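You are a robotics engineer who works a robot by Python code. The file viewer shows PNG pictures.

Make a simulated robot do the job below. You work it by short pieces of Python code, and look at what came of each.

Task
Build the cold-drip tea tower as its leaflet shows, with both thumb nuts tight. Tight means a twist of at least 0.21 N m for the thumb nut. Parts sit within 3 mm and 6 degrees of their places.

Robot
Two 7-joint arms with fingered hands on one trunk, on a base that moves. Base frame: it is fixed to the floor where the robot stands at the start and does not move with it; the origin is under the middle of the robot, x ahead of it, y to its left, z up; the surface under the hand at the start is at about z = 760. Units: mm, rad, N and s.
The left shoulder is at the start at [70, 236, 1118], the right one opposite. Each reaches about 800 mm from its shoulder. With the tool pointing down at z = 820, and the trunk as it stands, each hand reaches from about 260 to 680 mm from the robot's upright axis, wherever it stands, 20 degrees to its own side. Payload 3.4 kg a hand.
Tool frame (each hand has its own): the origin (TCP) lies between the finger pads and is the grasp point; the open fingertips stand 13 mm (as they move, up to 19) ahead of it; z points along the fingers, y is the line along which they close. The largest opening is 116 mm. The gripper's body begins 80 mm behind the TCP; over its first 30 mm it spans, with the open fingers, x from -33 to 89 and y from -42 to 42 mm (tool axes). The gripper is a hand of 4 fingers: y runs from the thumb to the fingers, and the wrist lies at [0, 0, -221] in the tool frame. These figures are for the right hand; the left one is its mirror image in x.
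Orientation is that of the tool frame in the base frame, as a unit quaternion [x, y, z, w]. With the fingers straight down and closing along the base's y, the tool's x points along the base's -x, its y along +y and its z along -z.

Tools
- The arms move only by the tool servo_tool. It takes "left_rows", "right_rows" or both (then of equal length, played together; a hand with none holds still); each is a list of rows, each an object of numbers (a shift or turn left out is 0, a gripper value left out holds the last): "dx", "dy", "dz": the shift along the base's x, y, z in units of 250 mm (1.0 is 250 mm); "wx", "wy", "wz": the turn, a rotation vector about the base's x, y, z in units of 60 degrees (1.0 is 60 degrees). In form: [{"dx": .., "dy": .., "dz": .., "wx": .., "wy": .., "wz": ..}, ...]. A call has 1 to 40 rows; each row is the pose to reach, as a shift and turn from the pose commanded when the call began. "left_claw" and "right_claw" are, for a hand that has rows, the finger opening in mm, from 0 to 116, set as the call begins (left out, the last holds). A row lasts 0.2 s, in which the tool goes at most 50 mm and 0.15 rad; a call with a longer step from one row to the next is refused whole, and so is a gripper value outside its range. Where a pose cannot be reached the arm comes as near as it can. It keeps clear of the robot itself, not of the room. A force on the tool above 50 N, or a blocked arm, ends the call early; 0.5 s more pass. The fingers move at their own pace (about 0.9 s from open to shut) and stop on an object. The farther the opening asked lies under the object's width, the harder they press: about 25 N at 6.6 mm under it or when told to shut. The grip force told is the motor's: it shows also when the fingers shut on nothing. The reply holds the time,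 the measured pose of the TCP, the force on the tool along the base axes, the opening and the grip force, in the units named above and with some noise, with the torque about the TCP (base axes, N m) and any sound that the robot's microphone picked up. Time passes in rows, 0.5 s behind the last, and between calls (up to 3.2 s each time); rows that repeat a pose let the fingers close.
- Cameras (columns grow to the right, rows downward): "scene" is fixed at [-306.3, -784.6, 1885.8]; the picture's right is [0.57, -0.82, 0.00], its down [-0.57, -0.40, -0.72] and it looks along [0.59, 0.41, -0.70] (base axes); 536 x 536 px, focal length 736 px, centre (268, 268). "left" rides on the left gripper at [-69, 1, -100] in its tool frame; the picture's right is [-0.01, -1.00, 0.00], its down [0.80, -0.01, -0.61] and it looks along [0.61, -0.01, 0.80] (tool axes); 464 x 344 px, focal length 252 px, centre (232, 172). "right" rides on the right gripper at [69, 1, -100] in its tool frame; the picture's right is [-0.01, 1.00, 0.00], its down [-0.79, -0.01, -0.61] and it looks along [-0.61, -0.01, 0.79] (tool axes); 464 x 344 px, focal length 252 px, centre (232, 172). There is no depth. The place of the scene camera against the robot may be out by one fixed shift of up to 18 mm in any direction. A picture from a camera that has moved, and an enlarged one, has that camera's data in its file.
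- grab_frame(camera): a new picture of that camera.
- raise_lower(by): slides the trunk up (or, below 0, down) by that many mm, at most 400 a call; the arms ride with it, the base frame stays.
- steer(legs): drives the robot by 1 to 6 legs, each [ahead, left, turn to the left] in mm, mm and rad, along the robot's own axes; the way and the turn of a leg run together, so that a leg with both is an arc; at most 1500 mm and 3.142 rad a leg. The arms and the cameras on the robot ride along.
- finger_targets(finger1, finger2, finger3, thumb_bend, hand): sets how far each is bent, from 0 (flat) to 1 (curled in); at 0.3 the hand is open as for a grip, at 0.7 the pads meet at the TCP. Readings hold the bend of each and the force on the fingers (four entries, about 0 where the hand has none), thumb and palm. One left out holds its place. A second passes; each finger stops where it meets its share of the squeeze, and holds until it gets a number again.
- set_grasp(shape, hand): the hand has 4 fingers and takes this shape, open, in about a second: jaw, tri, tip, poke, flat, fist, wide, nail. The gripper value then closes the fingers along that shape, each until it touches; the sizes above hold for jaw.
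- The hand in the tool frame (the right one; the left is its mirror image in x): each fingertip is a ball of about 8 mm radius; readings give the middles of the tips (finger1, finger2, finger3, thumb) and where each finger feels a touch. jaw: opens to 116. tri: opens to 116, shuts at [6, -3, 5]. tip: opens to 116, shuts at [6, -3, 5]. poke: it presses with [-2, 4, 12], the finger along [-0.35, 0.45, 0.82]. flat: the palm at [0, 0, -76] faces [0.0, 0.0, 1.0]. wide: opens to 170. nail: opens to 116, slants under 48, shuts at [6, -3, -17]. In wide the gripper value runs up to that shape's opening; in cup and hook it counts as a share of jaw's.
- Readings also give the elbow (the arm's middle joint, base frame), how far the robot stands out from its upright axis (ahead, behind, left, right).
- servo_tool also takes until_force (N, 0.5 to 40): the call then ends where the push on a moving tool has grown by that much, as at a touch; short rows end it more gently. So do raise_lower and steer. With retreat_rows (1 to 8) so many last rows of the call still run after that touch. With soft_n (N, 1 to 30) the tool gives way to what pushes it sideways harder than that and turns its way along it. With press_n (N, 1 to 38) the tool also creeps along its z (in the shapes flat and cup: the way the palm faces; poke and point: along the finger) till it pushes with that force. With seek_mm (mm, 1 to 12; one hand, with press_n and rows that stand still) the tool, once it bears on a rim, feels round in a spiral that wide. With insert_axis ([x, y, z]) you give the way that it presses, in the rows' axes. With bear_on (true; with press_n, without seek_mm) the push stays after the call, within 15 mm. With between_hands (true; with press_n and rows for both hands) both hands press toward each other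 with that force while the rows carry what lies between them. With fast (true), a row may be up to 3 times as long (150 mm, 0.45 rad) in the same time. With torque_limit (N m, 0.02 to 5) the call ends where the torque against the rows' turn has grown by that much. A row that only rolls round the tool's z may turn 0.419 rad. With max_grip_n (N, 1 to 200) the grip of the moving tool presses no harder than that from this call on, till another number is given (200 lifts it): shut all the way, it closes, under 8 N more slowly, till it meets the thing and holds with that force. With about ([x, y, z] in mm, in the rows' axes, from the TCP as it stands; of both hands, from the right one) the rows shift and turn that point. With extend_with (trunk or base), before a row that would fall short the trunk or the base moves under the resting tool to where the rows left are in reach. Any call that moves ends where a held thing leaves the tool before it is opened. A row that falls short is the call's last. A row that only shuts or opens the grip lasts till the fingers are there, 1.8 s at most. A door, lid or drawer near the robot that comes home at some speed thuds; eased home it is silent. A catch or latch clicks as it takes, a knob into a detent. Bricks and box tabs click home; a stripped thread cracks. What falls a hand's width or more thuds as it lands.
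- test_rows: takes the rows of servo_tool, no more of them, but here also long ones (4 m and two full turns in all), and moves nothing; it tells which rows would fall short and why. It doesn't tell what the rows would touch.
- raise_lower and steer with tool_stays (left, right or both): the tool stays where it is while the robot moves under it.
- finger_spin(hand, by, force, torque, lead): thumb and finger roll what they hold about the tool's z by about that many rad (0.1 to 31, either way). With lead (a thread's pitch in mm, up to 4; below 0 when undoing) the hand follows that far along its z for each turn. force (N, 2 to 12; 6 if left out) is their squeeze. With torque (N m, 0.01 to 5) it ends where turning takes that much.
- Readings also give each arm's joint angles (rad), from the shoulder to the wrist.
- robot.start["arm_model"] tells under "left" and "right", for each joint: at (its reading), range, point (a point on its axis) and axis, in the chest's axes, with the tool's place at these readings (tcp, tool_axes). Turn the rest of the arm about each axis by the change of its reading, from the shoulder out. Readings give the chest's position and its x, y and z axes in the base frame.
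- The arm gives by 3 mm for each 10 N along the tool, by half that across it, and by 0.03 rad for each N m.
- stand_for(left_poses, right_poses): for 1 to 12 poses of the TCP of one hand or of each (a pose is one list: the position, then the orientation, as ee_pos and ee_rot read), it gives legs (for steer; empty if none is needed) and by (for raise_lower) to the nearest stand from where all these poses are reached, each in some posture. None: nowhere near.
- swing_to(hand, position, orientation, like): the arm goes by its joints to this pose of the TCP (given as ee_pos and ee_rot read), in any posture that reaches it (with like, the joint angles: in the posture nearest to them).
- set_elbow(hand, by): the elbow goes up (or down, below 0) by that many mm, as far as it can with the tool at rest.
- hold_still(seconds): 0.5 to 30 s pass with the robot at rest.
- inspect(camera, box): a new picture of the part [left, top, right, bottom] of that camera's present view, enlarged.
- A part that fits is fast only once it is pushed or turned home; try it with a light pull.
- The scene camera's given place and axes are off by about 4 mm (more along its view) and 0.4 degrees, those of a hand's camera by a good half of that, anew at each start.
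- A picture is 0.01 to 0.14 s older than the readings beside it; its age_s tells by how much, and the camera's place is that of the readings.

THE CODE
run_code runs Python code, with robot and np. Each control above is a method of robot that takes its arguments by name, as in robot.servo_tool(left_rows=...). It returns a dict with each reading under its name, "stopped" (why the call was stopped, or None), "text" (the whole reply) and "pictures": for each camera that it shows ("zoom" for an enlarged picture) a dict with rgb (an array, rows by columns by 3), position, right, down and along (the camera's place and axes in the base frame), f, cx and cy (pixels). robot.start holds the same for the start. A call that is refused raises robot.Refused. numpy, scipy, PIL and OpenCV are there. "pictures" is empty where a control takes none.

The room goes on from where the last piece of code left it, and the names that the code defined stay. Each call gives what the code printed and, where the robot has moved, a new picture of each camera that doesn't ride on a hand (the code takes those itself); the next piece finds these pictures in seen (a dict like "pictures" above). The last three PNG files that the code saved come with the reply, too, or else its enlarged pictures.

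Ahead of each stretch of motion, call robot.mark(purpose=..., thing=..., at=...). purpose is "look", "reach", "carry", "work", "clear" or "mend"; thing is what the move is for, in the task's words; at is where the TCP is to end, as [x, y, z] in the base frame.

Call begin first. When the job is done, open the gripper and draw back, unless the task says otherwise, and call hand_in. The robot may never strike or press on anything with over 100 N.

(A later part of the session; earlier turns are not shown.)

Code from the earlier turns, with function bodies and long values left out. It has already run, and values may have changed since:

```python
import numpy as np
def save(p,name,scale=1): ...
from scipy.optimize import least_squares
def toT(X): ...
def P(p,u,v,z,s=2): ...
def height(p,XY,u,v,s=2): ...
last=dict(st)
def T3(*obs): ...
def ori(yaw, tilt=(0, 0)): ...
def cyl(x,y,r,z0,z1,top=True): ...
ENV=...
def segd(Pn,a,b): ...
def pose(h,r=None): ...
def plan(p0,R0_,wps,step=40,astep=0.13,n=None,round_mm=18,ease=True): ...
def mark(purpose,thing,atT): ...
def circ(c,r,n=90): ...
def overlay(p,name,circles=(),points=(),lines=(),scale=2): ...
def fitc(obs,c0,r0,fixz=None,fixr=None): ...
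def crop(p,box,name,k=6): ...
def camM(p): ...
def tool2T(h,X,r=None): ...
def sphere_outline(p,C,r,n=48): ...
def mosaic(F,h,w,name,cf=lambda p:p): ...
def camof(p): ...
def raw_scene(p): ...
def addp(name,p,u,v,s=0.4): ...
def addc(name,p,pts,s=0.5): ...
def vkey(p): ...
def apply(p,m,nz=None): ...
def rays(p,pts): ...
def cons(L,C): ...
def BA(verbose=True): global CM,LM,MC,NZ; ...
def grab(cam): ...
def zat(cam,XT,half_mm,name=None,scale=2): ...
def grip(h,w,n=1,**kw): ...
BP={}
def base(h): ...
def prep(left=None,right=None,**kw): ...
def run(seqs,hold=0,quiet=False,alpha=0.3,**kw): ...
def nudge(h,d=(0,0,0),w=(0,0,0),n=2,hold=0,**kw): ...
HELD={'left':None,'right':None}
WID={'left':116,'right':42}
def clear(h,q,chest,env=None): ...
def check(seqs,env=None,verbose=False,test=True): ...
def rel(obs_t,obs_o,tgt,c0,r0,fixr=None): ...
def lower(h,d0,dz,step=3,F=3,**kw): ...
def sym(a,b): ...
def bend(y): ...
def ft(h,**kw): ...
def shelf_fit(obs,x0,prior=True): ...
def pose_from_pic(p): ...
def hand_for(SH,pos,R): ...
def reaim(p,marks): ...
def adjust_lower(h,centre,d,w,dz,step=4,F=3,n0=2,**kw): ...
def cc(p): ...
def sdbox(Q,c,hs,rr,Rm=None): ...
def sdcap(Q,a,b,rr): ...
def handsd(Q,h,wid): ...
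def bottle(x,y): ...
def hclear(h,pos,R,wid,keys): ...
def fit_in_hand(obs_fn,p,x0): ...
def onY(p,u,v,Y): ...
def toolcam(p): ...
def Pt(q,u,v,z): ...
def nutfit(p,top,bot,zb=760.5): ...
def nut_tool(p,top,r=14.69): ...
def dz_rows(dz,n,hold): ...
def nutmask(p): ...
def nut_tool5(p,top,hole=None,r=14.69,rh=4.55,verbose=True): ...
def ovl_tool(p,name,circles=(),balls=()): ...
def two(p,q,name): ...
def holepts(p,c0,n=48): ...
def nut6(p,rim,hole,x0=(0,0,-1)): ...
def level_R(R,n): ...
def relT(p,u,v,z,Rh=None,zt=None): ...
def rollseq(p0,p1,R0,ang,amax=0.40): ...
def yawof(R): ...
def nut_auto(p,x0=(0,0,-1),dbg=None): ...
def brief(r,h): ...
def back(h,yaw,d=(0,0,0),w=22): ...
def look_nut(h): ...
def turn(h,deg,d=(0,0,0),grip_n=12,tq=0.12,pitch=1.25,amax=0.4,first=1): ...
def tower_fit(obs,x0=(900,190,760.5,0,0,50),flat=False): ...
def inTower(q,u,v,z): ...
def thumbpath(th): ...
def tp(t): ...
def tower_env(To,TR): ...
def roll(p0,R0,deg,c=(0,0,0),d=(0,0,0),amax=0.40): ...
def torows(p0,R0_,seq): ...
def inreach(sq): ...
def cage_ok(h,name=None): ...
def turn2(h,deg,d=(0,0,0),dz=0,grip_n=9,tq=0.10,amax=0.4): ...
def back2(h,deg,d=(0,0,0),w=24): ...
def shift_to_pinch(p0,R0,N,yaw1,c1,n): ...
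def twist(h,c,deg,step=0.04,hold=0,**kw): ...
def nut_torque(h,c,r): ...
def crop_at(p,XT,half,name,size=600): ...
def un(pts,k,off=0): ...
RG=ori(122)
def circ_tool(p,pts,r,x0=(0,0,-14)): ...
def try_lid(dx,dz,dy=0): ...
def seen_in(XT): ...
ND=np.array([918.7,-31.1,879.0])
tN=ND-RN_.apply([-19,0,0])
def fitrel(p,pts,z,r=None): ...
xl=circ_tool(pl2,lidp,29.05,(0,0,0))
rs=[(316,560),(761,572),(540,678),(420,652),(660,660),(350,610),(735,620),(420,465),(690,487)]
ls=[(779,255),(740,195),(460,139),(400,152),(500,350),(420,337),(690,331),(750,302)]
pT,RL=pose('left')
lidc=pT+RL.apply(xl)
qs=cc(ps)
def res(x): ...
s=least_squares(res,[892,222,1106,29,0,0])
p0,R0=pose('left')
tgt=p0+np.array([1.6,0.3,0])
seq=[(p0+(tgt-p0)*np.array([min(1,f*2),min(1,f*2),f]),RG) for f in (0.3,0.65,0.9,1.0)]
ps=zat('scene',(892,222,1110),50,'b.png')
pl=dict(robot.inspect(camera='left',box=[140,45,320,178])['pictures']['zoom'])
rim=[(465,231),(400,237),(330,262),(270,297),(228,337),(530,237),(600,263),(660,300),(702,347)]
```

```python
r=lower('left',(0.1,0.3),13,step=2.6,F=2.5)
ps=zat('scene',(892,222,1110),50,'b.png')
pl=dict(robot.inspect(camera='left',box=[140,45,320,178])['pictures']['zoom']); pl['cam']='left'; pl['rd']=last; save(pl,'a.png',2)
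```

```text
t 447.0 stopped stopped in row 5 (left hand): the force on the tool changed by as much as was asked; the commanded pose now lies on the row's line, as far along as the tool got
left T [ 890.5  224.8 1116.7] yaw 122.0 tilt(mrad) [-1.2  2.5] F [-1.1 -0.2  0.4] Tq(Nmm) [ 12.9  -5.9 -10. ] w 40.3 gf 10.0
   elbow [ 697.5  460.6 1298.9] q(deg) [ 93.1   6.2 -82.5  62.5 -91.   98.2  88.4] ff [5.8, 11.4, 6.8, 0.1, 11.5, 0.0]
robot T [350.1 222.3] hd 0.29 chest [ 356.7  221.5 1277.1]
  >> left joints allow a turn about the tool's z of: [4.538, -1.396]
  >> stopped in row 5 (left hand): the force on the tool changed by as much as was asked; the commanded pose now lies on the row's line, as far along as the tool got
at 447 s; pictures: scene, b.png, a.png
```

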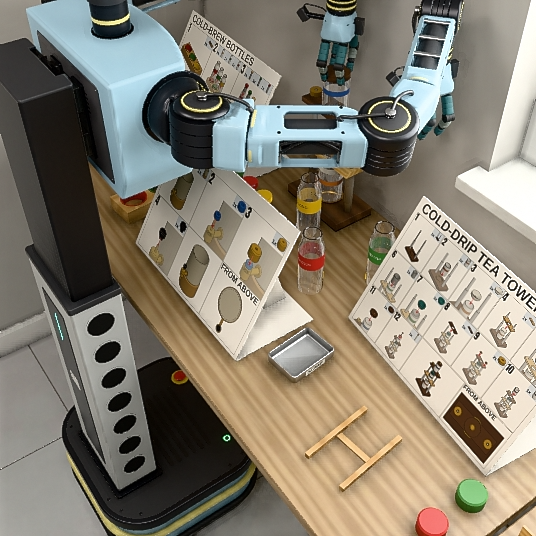

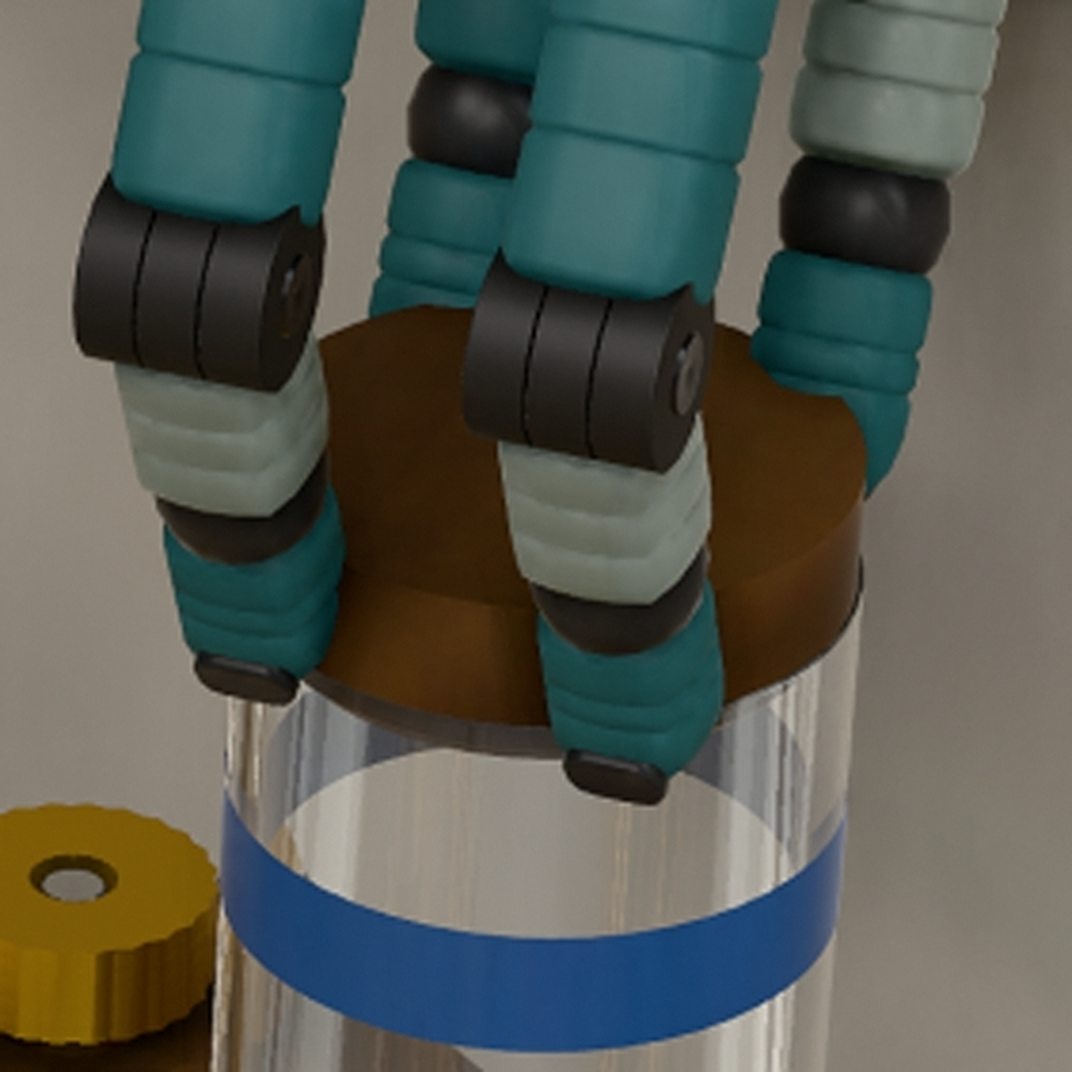

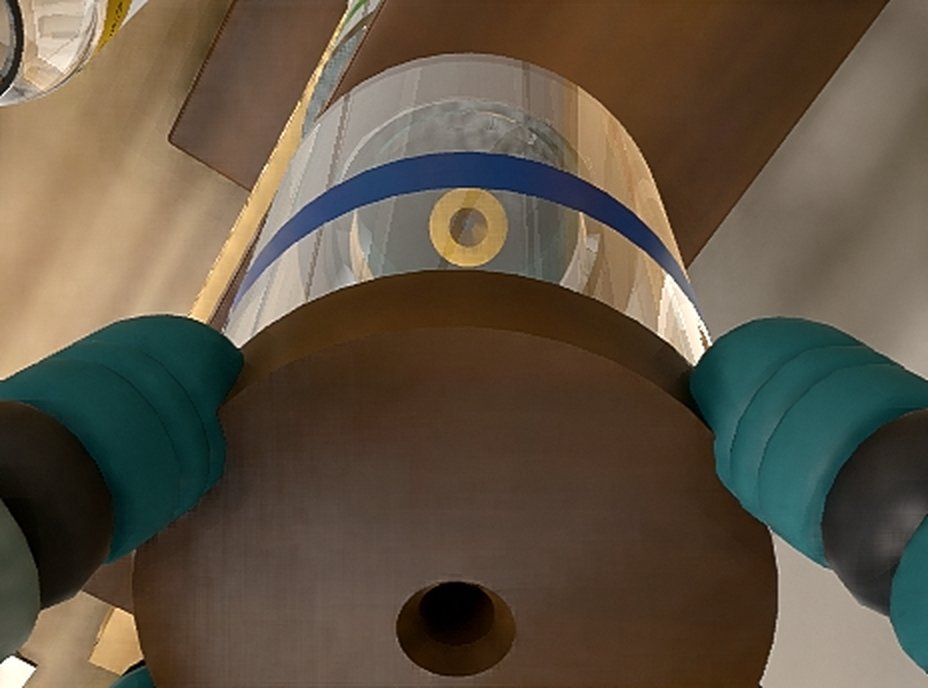

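```python
pq=zat('right',(918.7,-31,860),70,None)
pR,RR=pose('right')
for z in (877,879,881): print(z,(pR+relT(pq,466,369,z)).round(1))
print('hole',(pR+relT(pq,458.5,285,811)).round(1))
a=relT(pq,421,367,877);b=relT(pq,511,367,877);print('head dia',np.linalg.norm(a-b))
a=relT(pq,447,290,818);b=relT(pq,474,290,818);print('shaft dia',np.linalg.norm(a-b))
z1=robot.inspect(camera='scene',box=[345,290,455,400])['pictures']['zoom']; save(z1,'a.png',2)
z2=robot.inspect(camera='scene',box=[372,312,416,362])['pictures']['zoom']; save(z2,'b.png',2)
print(HELD,WID, tN, ND)
```

```text
877 [918.3 -31.7 877. ]
879 [917.8 -31.6 879. ]
881 [917.3 -31.5 881. ]
hole [916.7 -33.5 811. ]
head dia 17.568163677888684
shaft dia 6.023469850953921
{'left': [((-15, 0, 8), (15, 0, 8), 14), ((0, -15, 8), (0, 15, 8), 14)], 'right': []} {'left': 40, 'right': 46} [900.1 -27.1 879. ] [918.7 -31.1 879. ]
at 447 s; pictures: a.png, b.png
```

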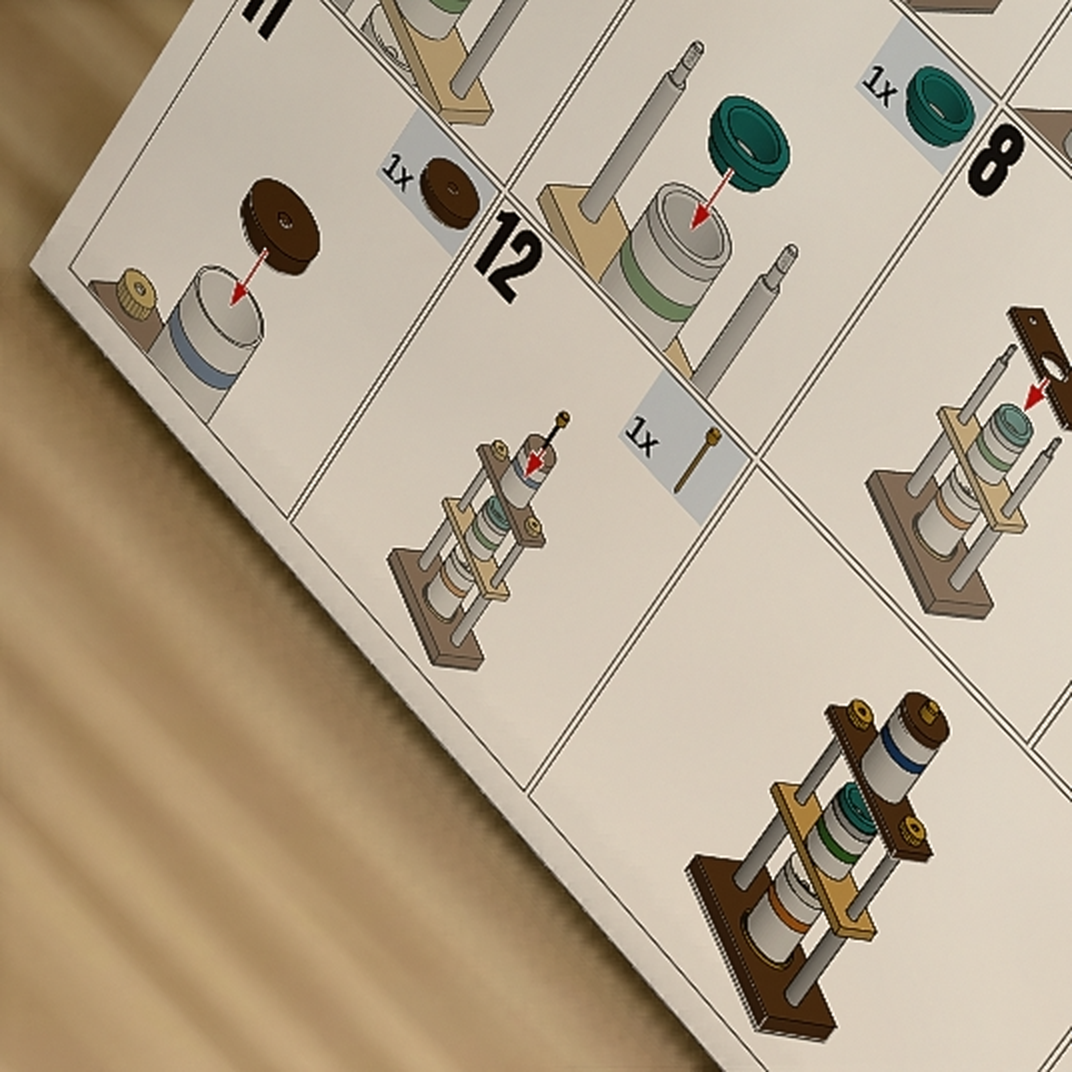

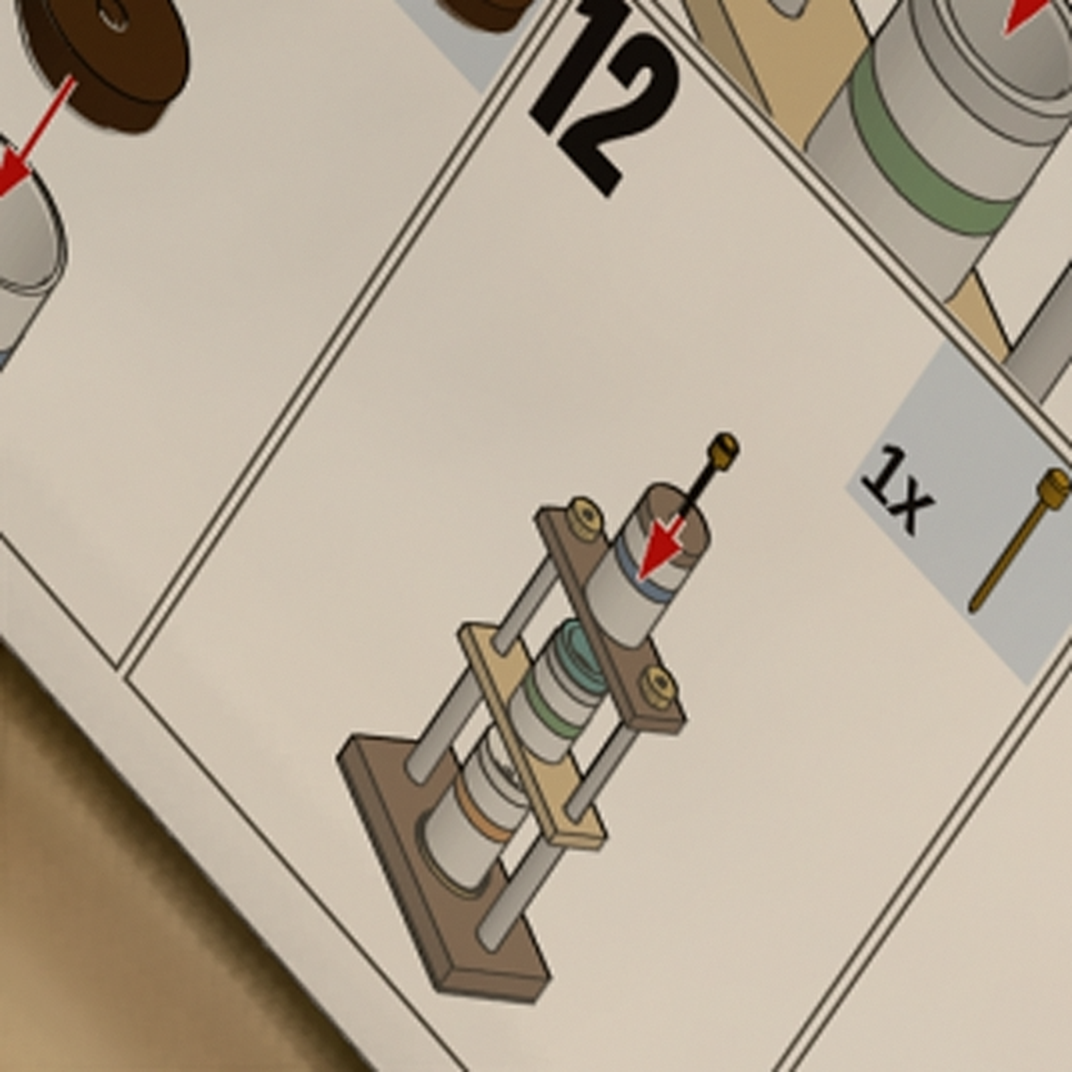

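```python
ENV['blue']=np.array([[892.4+29*np.cos(a),222.4+29*np.sin(a),z] for a in np.linspace(0,2*np.pi,24,endpoint=False) for z in np.linspace(1030,1117,12)]+[[892.4+rr*np.cos(a),222.4+rr*np.sin(a),1117] for a in np.linspace(0,2*np.pi,12,endpoint=False) for rr in (7,18)])
HELD['left']=[]; WID['left']=66
p0,R0=base('left')
LW=np.array([786,392,1180.])
sq=prep(left=[(p0+[0,0,38],None),(LW,RG)],round_mm=10)
sq['left']=[(p0,R0)]*2+sq['left']
check(sq); print([np.round(p).tolist() for p,R in sq['left']])
```

```text
left 10 rows; min clear [((6, 'f19-1', 'blue'), 0, np.float64(0.0)), ((6, 'f19-1', 'blue'), 1, np.float64(0.0)), ((11, 'f19-1', 'blue'), 2, np.float64(0.0))] max err 0.0 end q [ 95.  46. -74. 108. -80. 108.  96.] elbow [ 633.  637. 1303.]
test: ['every row is in reach']
[[890.0, 225.0, 1117.0], [890.0, 225.0, 1117.0], [890.0, 225.0, 1135.0], [882.0, 239.0, 1157.0], [863.0, 269.0, 1161.0], [843.0, 300.0, 1166.0], [824.0, 331.0, 1171.0], [805.0, 361.0, 1175.0], [792.0, 383.0, 1179.0], [786.0, 392.0, 1180.0]]
at 447 s; pictures: scene
```

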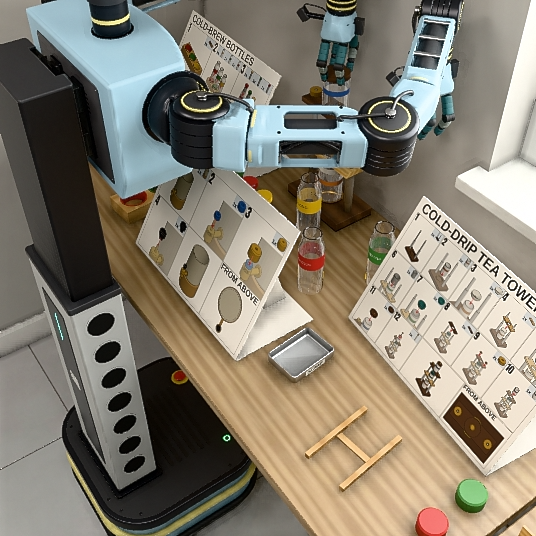

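```python
mark('clear','brown lid',LW)
r=run(sq,left_claw=70)
p=grab('left'); q=grab('right'); two(p,q,'a.png')
ps=zat('scene',(892,222,1085),60,'b.png')
pl=zat('left',(892,222,1075),70,'c.png')
```

```text
t 450.8 stopped None
left T [ 788.1  391.1 1180. ] yaw 121.8 tilt(mrad) [ 1.8 -7. ] F [ 0.2 -0.2  0. ] Tq(Nmm) [ 9.4  3.5 20. ] w 68.9 gf 0.1
   elbow [ 626.1  639.1 1314.8] q(deg) [ 97.8  47.  -76.9 107.9 -78.9 105.7  95. ] ff [0.1, 0.1, 0.0, 0.1, 0.0, 0.1]
robot T [350.1 222.3] hd 0.29 chest [ 357.2  221.4 1280.2]
  >> left joints allow a turn about the tool's z of: [4.538, -1.396]
at 451 s; pictures: scene, a.png, b.png, c.png
```

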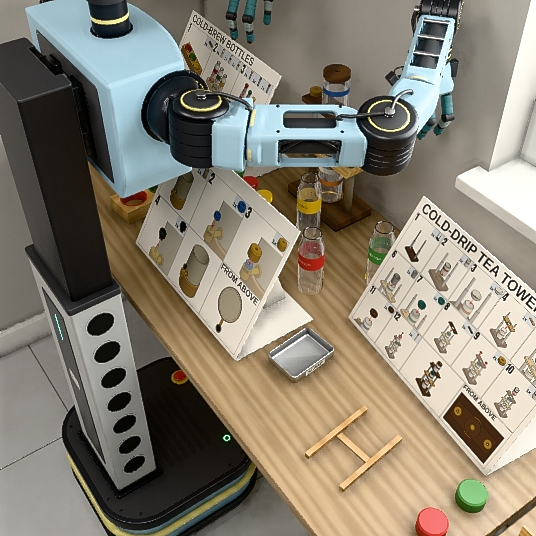

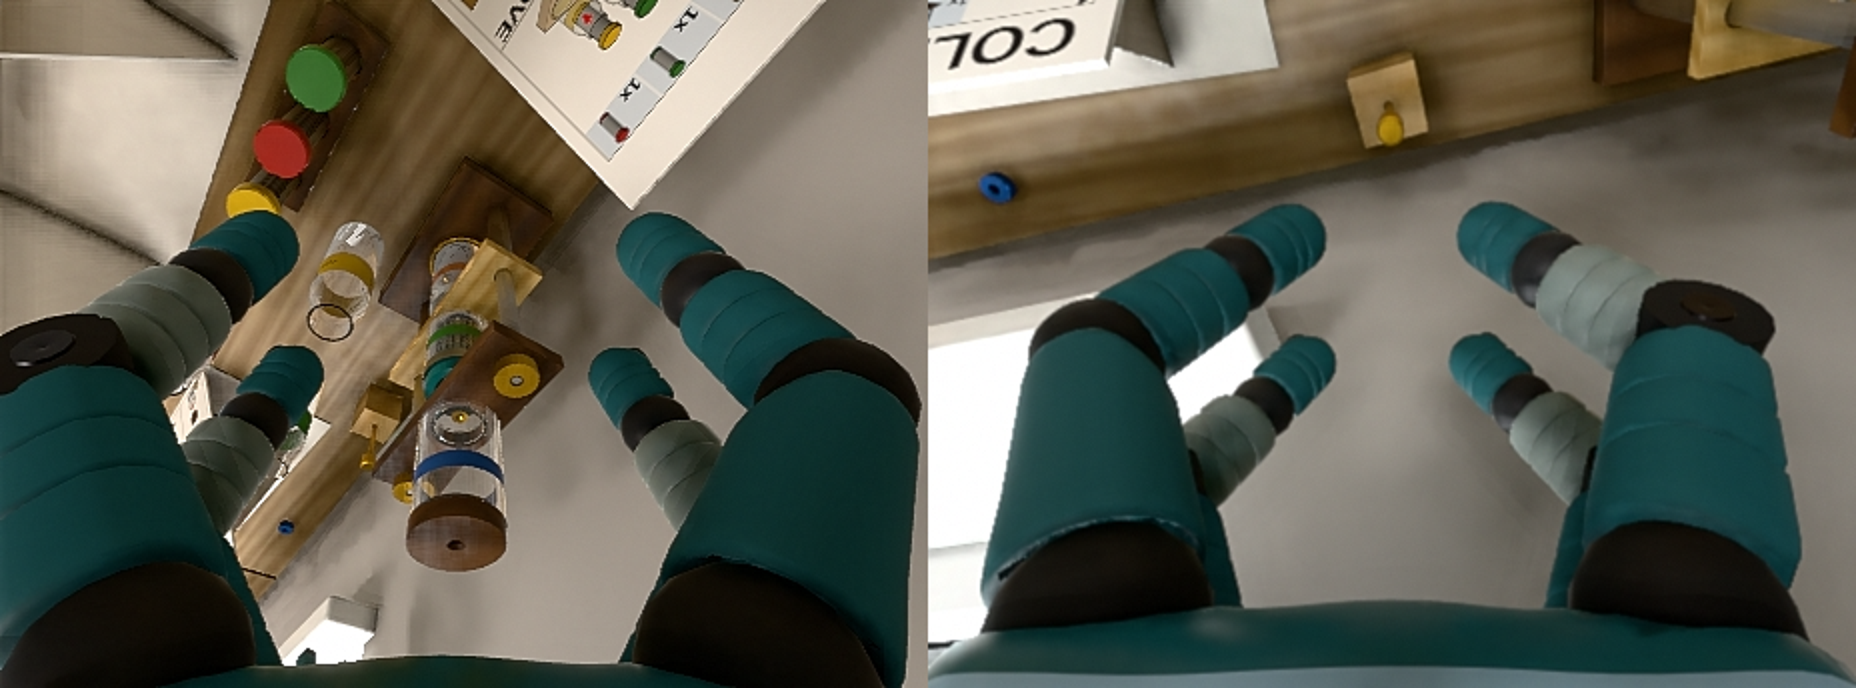

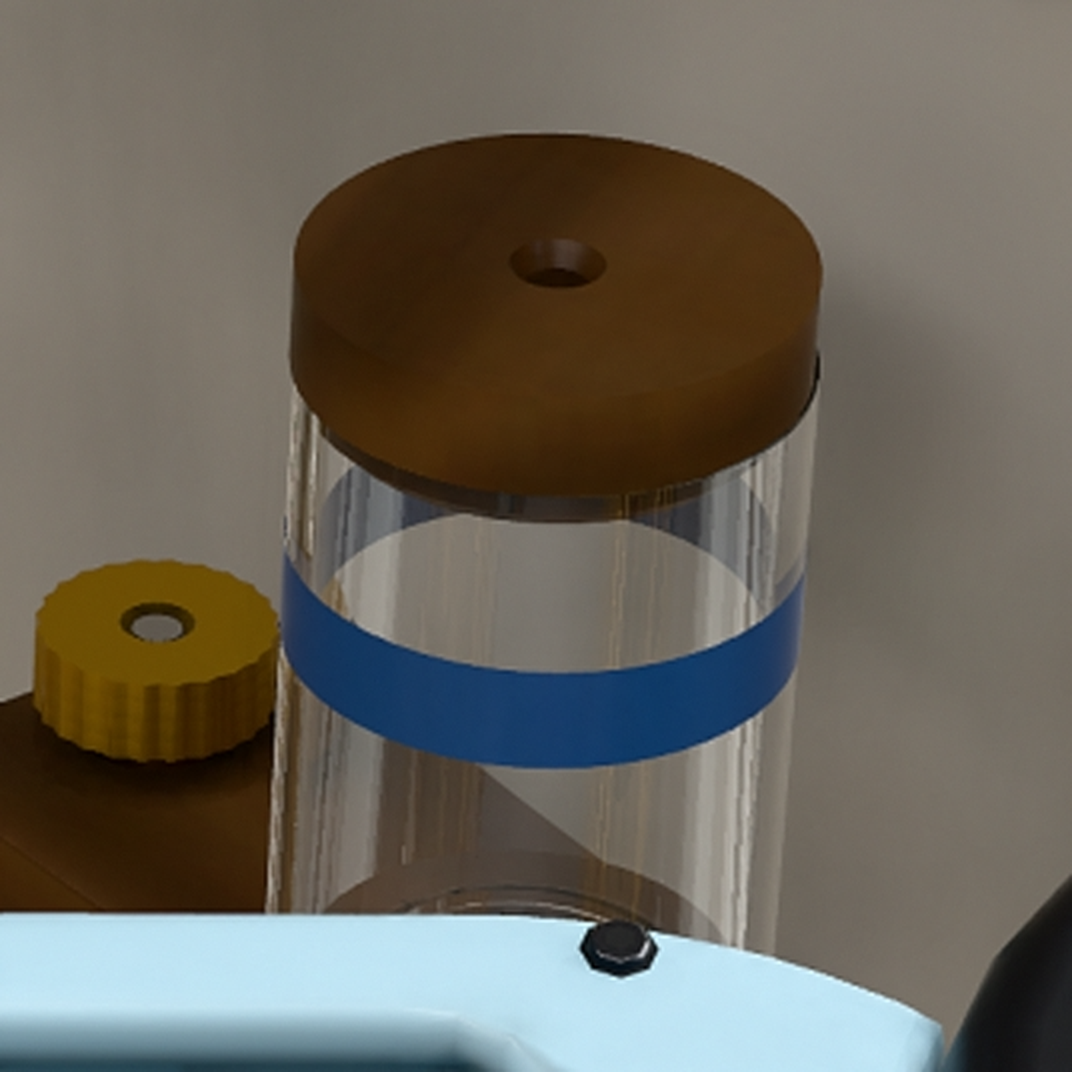

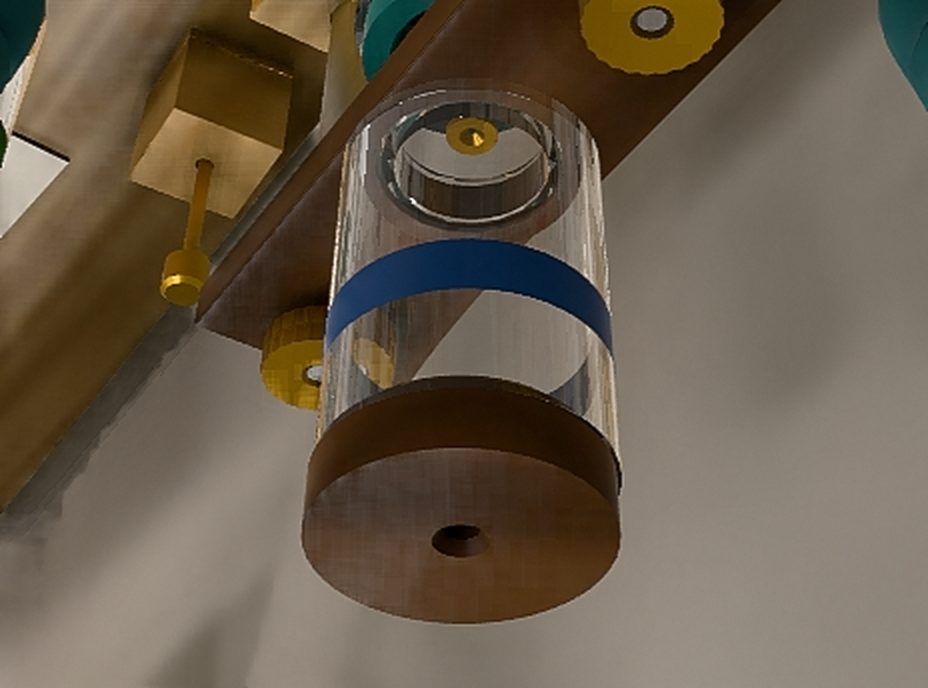

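```python
pn=zat('left',(918,-32,850),50,'a.png')
pq=zat('right',(918,-32,860),40,'b.png')
ph_l=pl; ph_s=ps
print('hole',T3((cc(pl),461,541),(cc(ps),557.5,263)))
```

```text
hole (array([ 890.9,  223.6, 1119.1]), array([0.2, 0.2]))
at 451 s; pictures: a.png, b.png
```

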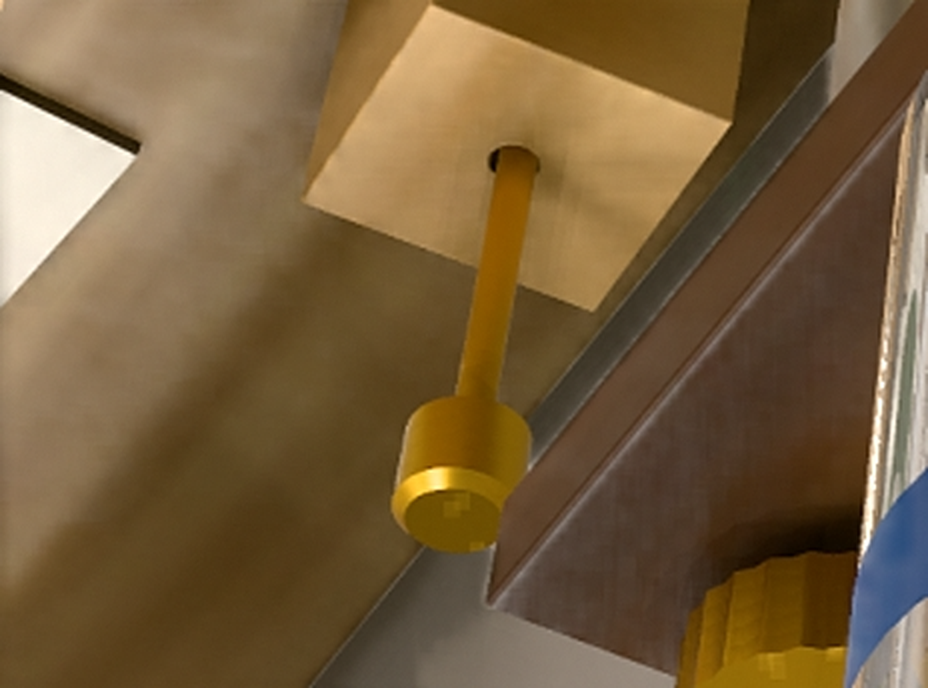

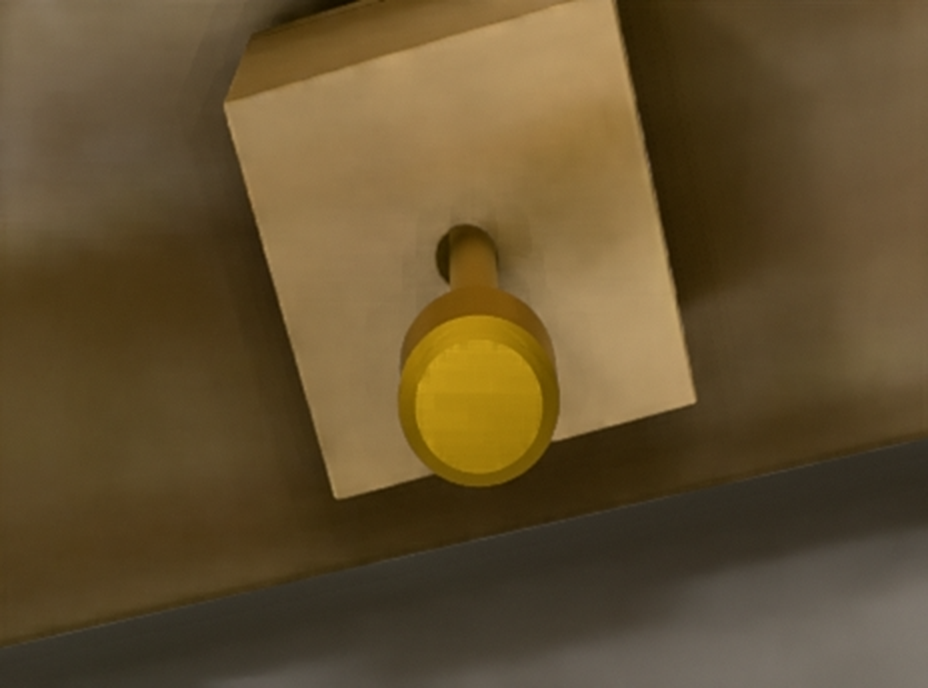

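```python
A=cc(pn);B=cc(pq)
top,e=T3((A,454,520),(B,479,406)); print('top',top.round(1),e)
hole,e=T3((A,514,162),(B,466,256)); print('hole',hole.round(1),e)
sh,e=T3((A,517,160),(B,473,252)); print('shaft at block',sh.round(1),e)
print('corner',T3((A,728,122),(B,696,402)),T3((A,305,203),(B,225,102)))
print('lean',np.degrees(np.arctan2((top-sh)[:2],(top-sh)[2])).round(2))
# head radius
a=P(B,398,400,top[2]-2);b=P(B,560,400,top[2]-2);print('head dia',np.linalg.norm(a-b))
a=P(B,415,406,top[2]);b=P(B,543,406,top[2]);print('flat dia',np.linalg.norm(a-b))
a=P(B,450,270,820);b=P(B,497,270,820);print('shaft dia',np.linalg.norm(a-b))
# near lower edge of head in the left picture
d=toT(A['position'])[:2]-top[:2]; d/=np.linalg.norm(d)
print(height(A,top[:2]+d*8.8,468,395).round(1),height(A,top[:2]+d*8.8,458,467).round(1))
print('right rel',(relT(pq,479,406,top[2])).round(1),pose('right')[0])
```

```text
top [918.7 -32.  879.1] [0. 0.]
hole [918.1 -34.1 810. ] [0. 0.]
shaft at block [917.9 -33.  810.3] [0.2 0.2]
corner (array([941.6,  -8.3, 810.4]), array([0.3, 0.3])) (array([894.6, -59.5, 810.1]), array([0.4, 0.4]))
lean [0.7 0.8]
head dia 17.891047881436794
flat dia 14.069550736923826
shaft dia 5.911422025486328
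[914.6 -24.2 864.2] [915.1 -24.  876.9]
right rel [  17.9   -6.2 -236.2] [ 900.9  -26.3 1115.3]
at 451 s; pictures: none, as the robot has not moved
```

```python
ND=top.copy(); RN_=ori(-12); WID['right']=30
tN=ND-RN_.apply([-18.5,0,0]); print(tN)
sq=prep(right=[((tN[0],tN[1],898),RN_)],step=40)
env={k:v for k,v in ENV.items() if k!='needle'}
check(sq,env=env,verbose=True)
print(hclear('right',np.array([tN[0],tN[1],877]),RN_,30,['gbottle','sill','wall','towerleaf','posts'])[:8])
```

```text
[900.6 -28.2 879.1]
0 [ 900.9  -26.5 1098.6] [ 85.  43. -75.  81. -96. 101. 139.] [ 644. -181. 1265.] [(43, 'fore', 'wall'), (44, 'kn-191', 'wall'), (45, 'wrist', 'wall')] 0.0
1 [ 900.8  -26.8 1065.2] [ 81.  44. -76.  82. -98.  97. 139.] [ 642. -183. 1252.] [(43, 'fore', 'wall'), (44, 'kn-191', 'wall'), (45, 'wrist', 'wall')] 0.0
2 [ 900.8  -27.  1031.7] [ 78.  44. -77.  81. -99.  93. 138.] [ 640. -183. 1240.] [(36, 'f-19-1', 'sill'), (38, 'kn-19-1', 'sill'), (43, 'fore', 'wall')] 0.0
3 [900.8 -27.3 998.3] [  75.   44.  -78.   80. -101.   90.  138.] [ 638. -182. 1228.] [(19, 'kn-19-1', 'sill'), (23, 'f-19-1', 'sill'), (34, 'kn19-1', 'towerleaf')] 0.0
4 [900.7 -27.6 964.9] [  72.   43.  -80.   79. -102.   86.  137.] [ 638. -179. 1216.] [(18, 'kn-19-1', 'sill'), (22, 'f-19-1', 'sill'), (36, 'kn19-1', 'towerleaf')] 0.0
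5 [900.7 -27.9 931.4] [  69.   41.  -81.   76. -104.   82.  136.] [ 638. -173. 1203.] [(26, 'kn-19-1', 'sill'), (33, 'f-19-1', 'sill'), (35, 'f19-1', 'gbottle')] 0.0
6 [900.7 -28.1 908. ] [  67.   40.  -82.   73. -105.   79.  135.] [ 638. -168. 1194.] [(32, 'f19-1', 'gbottle'), (36, 'kn-19-1', 'sill'), (36, 'palmB', 'sill')] 0.0
7 [900.6 -28.2 898. ] [  67.   40.  -82.   72. -105.   78.  135.] [ 638. -166. 1191.] [(29, 'f19-1', 'gbottle'), (35, 'palmB', 'sill'), (36, 'kn19-1', 'gbottle')] 0.0
right 8 rows; min clear [((18, 'kn-19-1', 'sill'), 4, np.float64(0.0)), ((19, 'kn-19-1', 'sill'), 3, np.float64(0.0)), ((26, 'kn-19-1', 'sill'), 5, np.float64(0.0))] max err 0.0 end q [  67.   40.  -82.   72. -105.   78.  135.] elbow [ 638. -166. 1191.]
test: ['every row is in reach']
[(25.9, 'fing', 'gbottle'), (33.6, 'palm', 'sill'), (39.2, 'box', 'wall'), (41.0, 'wrist', 'sill'), (42.7, 'fing', 'wall'), (45.4, 'wrist', 'wall'), (48.2, 'palm', 'wall'), (52.4, 'palm', 'gbottle')]
at 451 s; pictures: scene
```

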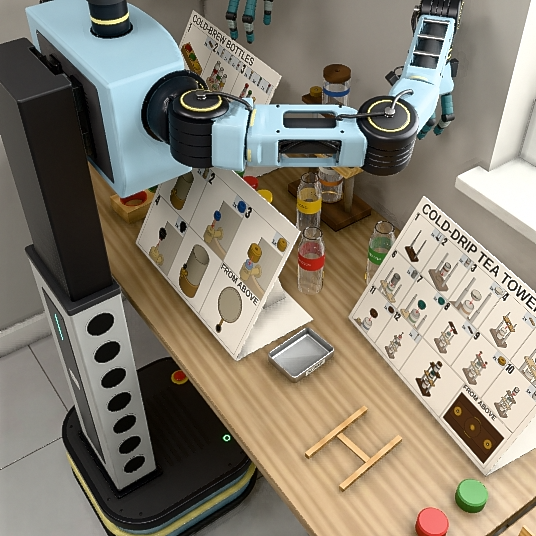

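```python
mark('reach','brass needle',(tN[0],tN[1],877))
r=run(sq)
pq=zat('right',(918,-32,870),30,'a.png')
pn=zat('left',(915,-32,880),50,'b.png')
p=grab('left'); q=grab('right'); two(p,q,'c.png')
print(last['right_fingertips'])
```

```text
t 453.8 stopped None
right T [899.6 -28.7 896.9] yaw -11.9 tilt(mrad) [-2.  -0.1] F [-0.5 -0.5 -0.3] Tq(Nmm) [-18.7  -7.  -20. ] w 29.0 gf 0.1
   elbow [ 632.7 -165.  1193.9] q(deg) [  65.9   39.7  -81.    72.6 -105.9   78.   135.2] ff [0.0, 0.0, 0.0, 0.1, 0.1, 0.1]
robot T [350.1 222.3] hd 0.29 chest [ 357.3  221.4 1280.2]
  >> right joints allow a turn about the tool's z of: [0.698, -5.236]
[[19.3, 22.7, 4.2], [-19.6, 23.4, 4.7], [-18.8, -23.3, 4.8], [17.8, -22.8, 4.8]]
at 454 s; pictures: scene, a.png, b.png, c.png
```

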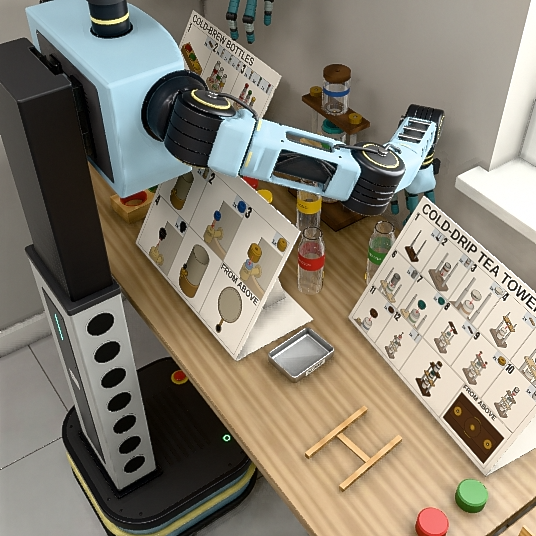

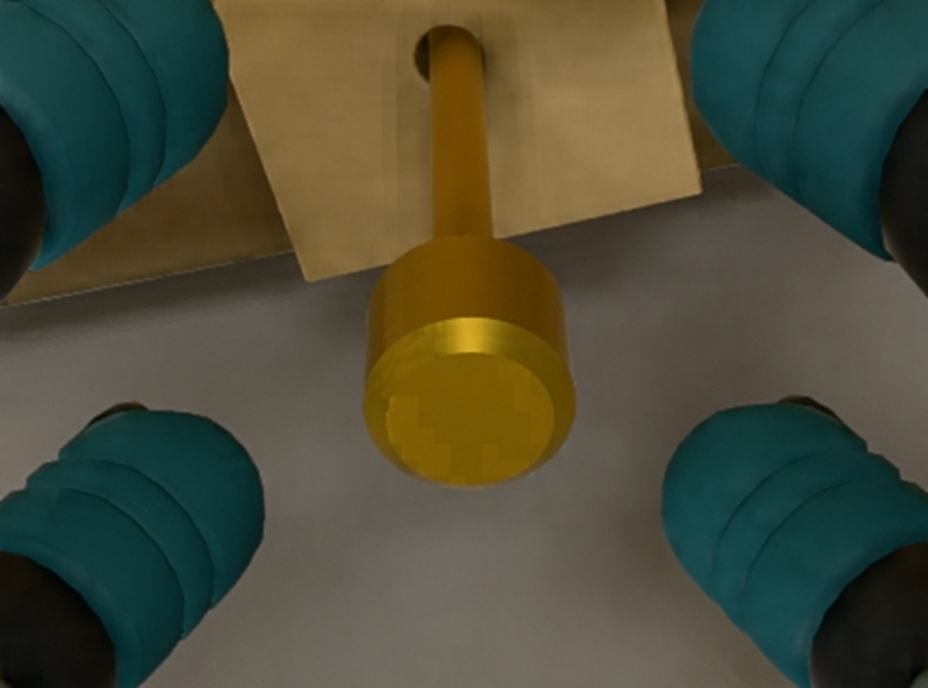

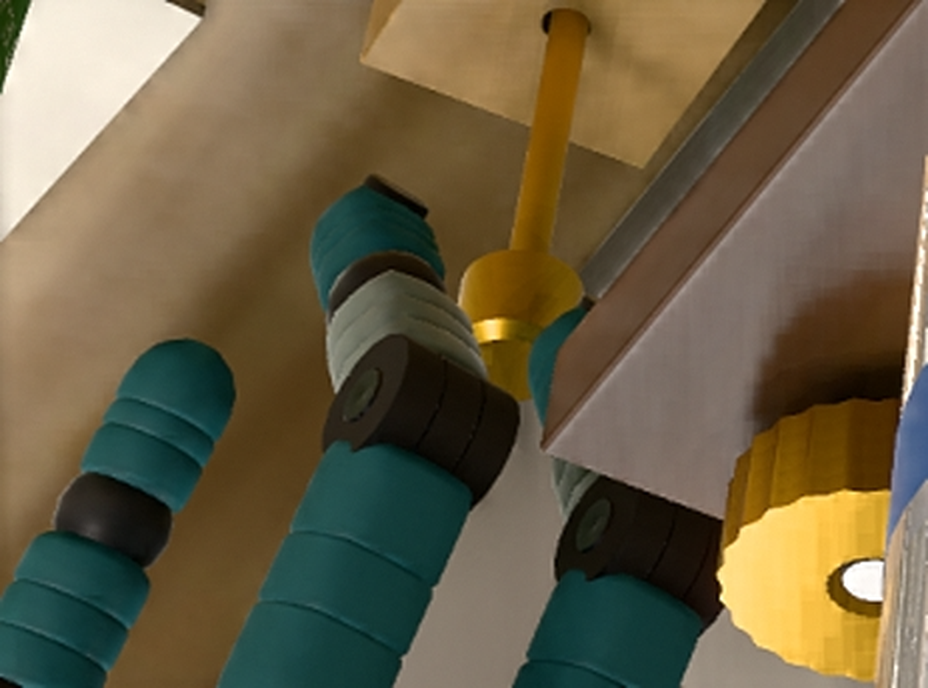

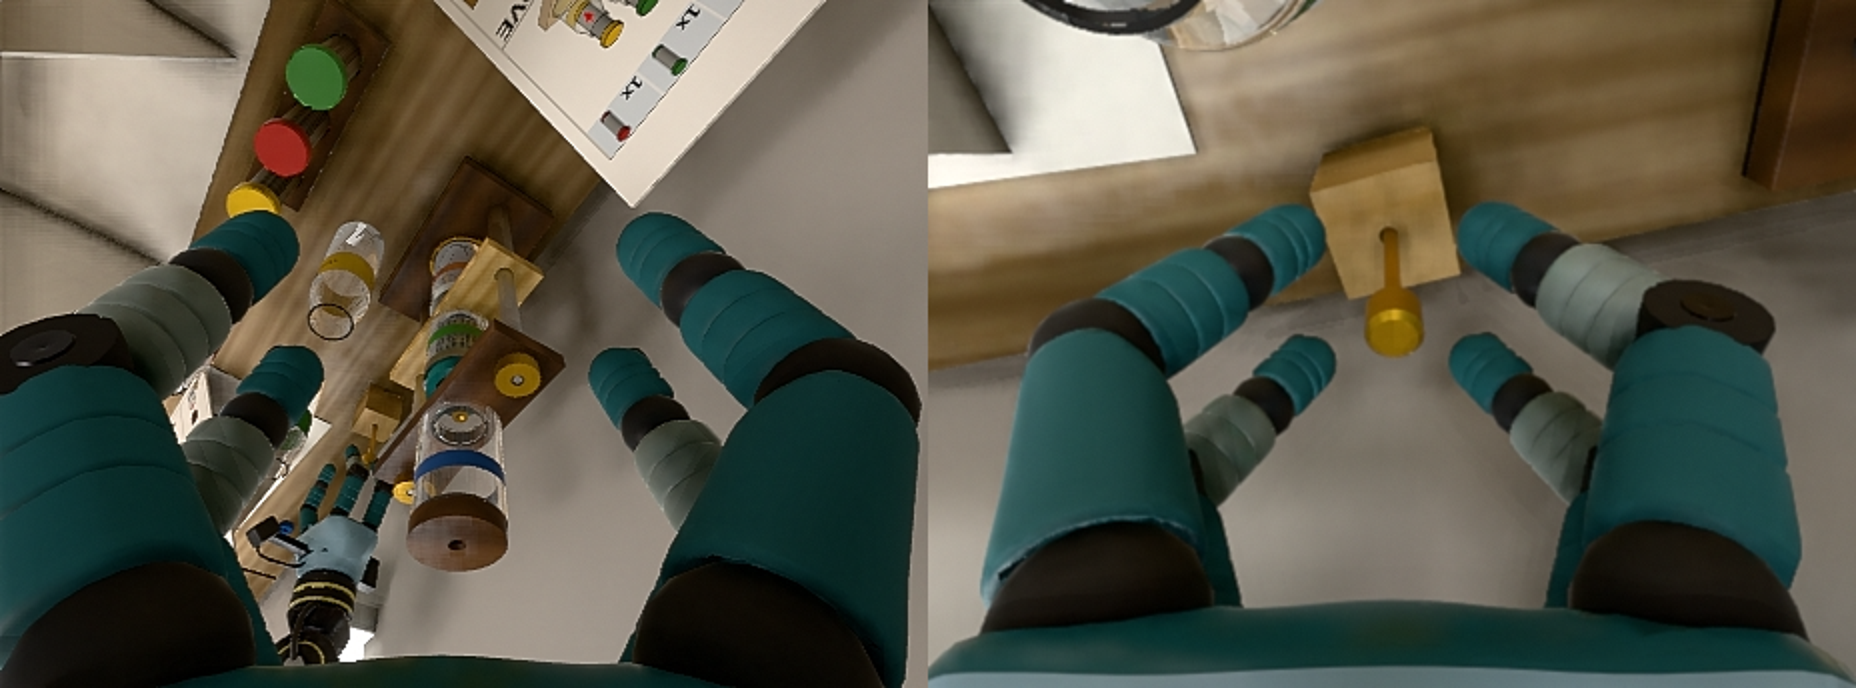

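```python
qt=toolcam(pq)
c1=circ_tool(pq,[(386,420),(554,420),(470,353),(470,486),(410,373),(530,373),(411,467),(530,467)],7.0,(-18,0,18))
c2=circ_tool(pq,[(363,400),(577,400),(470,317),(395,341),(545,341),(385,450),(557,450)],9.0,(-18,0,20))
for z in (17.8,): print(Pt(qt,470,419.5,z))
print('tips mid',Pt(qt,463,505,4.75),Pt(qt,265,505,4.75),Pt(qt,661,505,4.75))
print('near lower edge',[Pt(qt,464,235,z).round(1) for z in (31,33,35)])
print('block hole',[Pt(qt,449,58,z).round(1) for z in (86.9,)])
```

```text
circle in tool [-20.16, 0.7, 18.31] rms 0.04
circle in tool [-20.49, 0.73, 21.18] rms 0.09
[-19.6   0.7  17.8]
tips mid [-18.1   0.1   4.8] [-18.  -15.1   4.8] [-18.2  15.4   4.8]
near lower edge [array([-9.7,  0.3, 31. ]), array([-10.8,   0.3,  33. ]), array([-12. ,   0.3,  35. ])]
block hole [array([-19.6,  -1.4,  86.9])]
at 454 s; pictures: none, as the robot has not moved
```

```python
pm,Rm=pose('right')
p0,R0=base('right')
d=np.array([1.9,0.2,-20.5])
seq=[(p0+d*np.array([min(1,2*f),min(1,2*f),f]),R0) for f in (0.35,0.75,1.0)]
r=run({'right':seq})
pq=zat('right',tool2T('right',[-18.5,0,5]),30,'a.png')
```

```text
t 455.0 stopped None
right T [902.6 -28.3 876.8] yaw -11.9 tilt(mrad) [-2.  -0.1] F [ 0.  -0.9 -1.4] Tq(Nmm) [ 17.7  38.6 -20. ] w 29.0 gf 0.0
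   elbow [ 634.  -156.7 1182.3] q(deg) [  64.3   37.7  -81.5   68.8 -106.4   75.7  133.7] ff [0.0, 0.1, 0.0, 0.0, 0.0, 0.0]
robot T [350.1 222.3] hd 0.29 chest [ 357.2  221.4 1280.2]
  >> right joints allow a turn about the tool's z of: [0.698, -5.236]
at 455 s; pictures: scene, a.png
```

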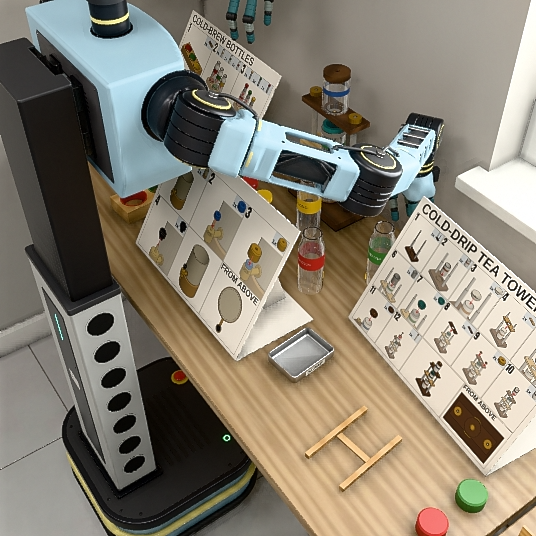

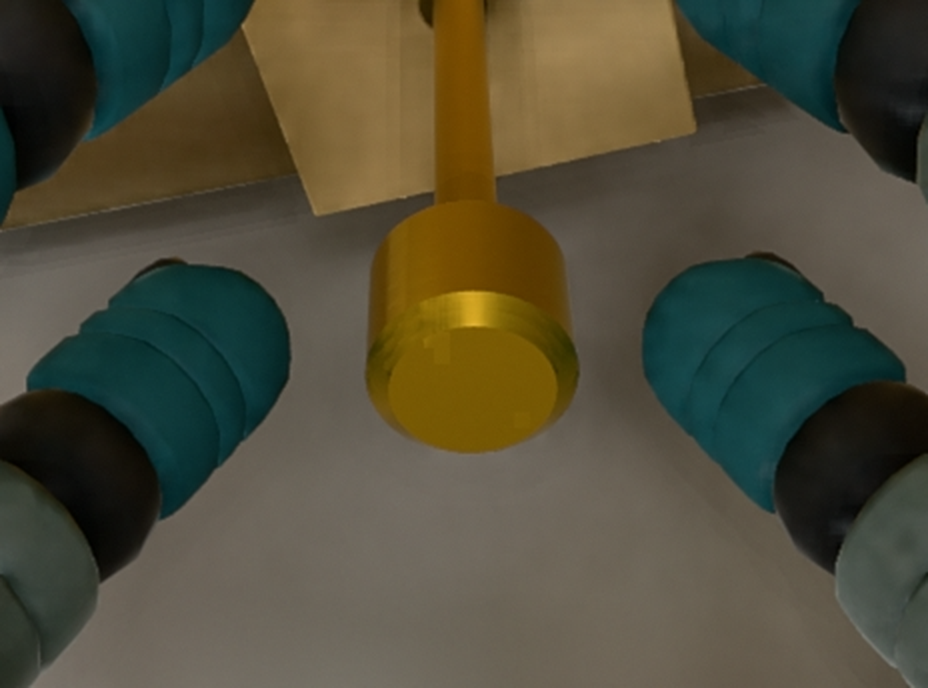

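```python
qt=toolcam(pq)
c1=circ_tool(pq,[(388,390),(558,390),(473,326),(473,452),(413,345),(533,345),(413,434),(533,434)],7.0,(-18,0,0))
print('head top at z=-2',Pt(qt,473,389.5,-2.0))
print('tips',Pt(qt,290,350,4.75),Pt(qt,643,346,4.75))
print('near lower edge',[Pt(qt,467,201,z).round(1) for z in (12,13,14)])
```

```text
circle in tool [-17.17, 0.67, -1.92] rms 0.06
head top at z=-2 [-16.9   0.7  -2. ]
tips [-18.1 -15.2   4.8] [-17.9  15.5   4.8]
near lower edge [array([-7.5,  0.2, 12. ]), array([-8.1,  0.2, 13. ]), array([-8.8,  0.2, 14. ])]
at 455 s; pictures: none, as the robot has not moved
```

```python
r=grip('right',11,n=1,max_grip_n=10)
pq=zat('right',tool2T('right',[-18.5,0,5]),30,'a.png')
p=grab('left'); q=grab('right'); two(p,q,'c.png')
```

```text
t 456.7 stopped None
right T [902.9 -27.9 876.5] yaw -11.9 tilt(mrad) [-2.  -0.1] F [-0.  -0.4  1.6] Tq(Nmm) [-11.8 -25.7 -30. ] w 11.2 gf 0.1
   elbow [ 634.6 -158.3 1180.3] q(deg) [  64.3   37.6  -81.5   68.7 -106.5   75.6  133.7] ff [0.1, 1.8, 2.0, 0.1, 0.1, 0.0]
robot T [350.1 222.3] hd 0.29 chest [ 357.4  221.3 1280.2]
  >> right joints allow a turn about the tool's z of: [0.698, -5.236]
   tips [[18.5, 8.0, 3.4], [-19.3, 15.1, 4.8], [-18.9, -15.6, 4.3], [18.1, -10.5, 3.4]] [0.71, 0.65, 0.65, 0.67]
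at 457 s; pictures: scene, a.png, c.png
```

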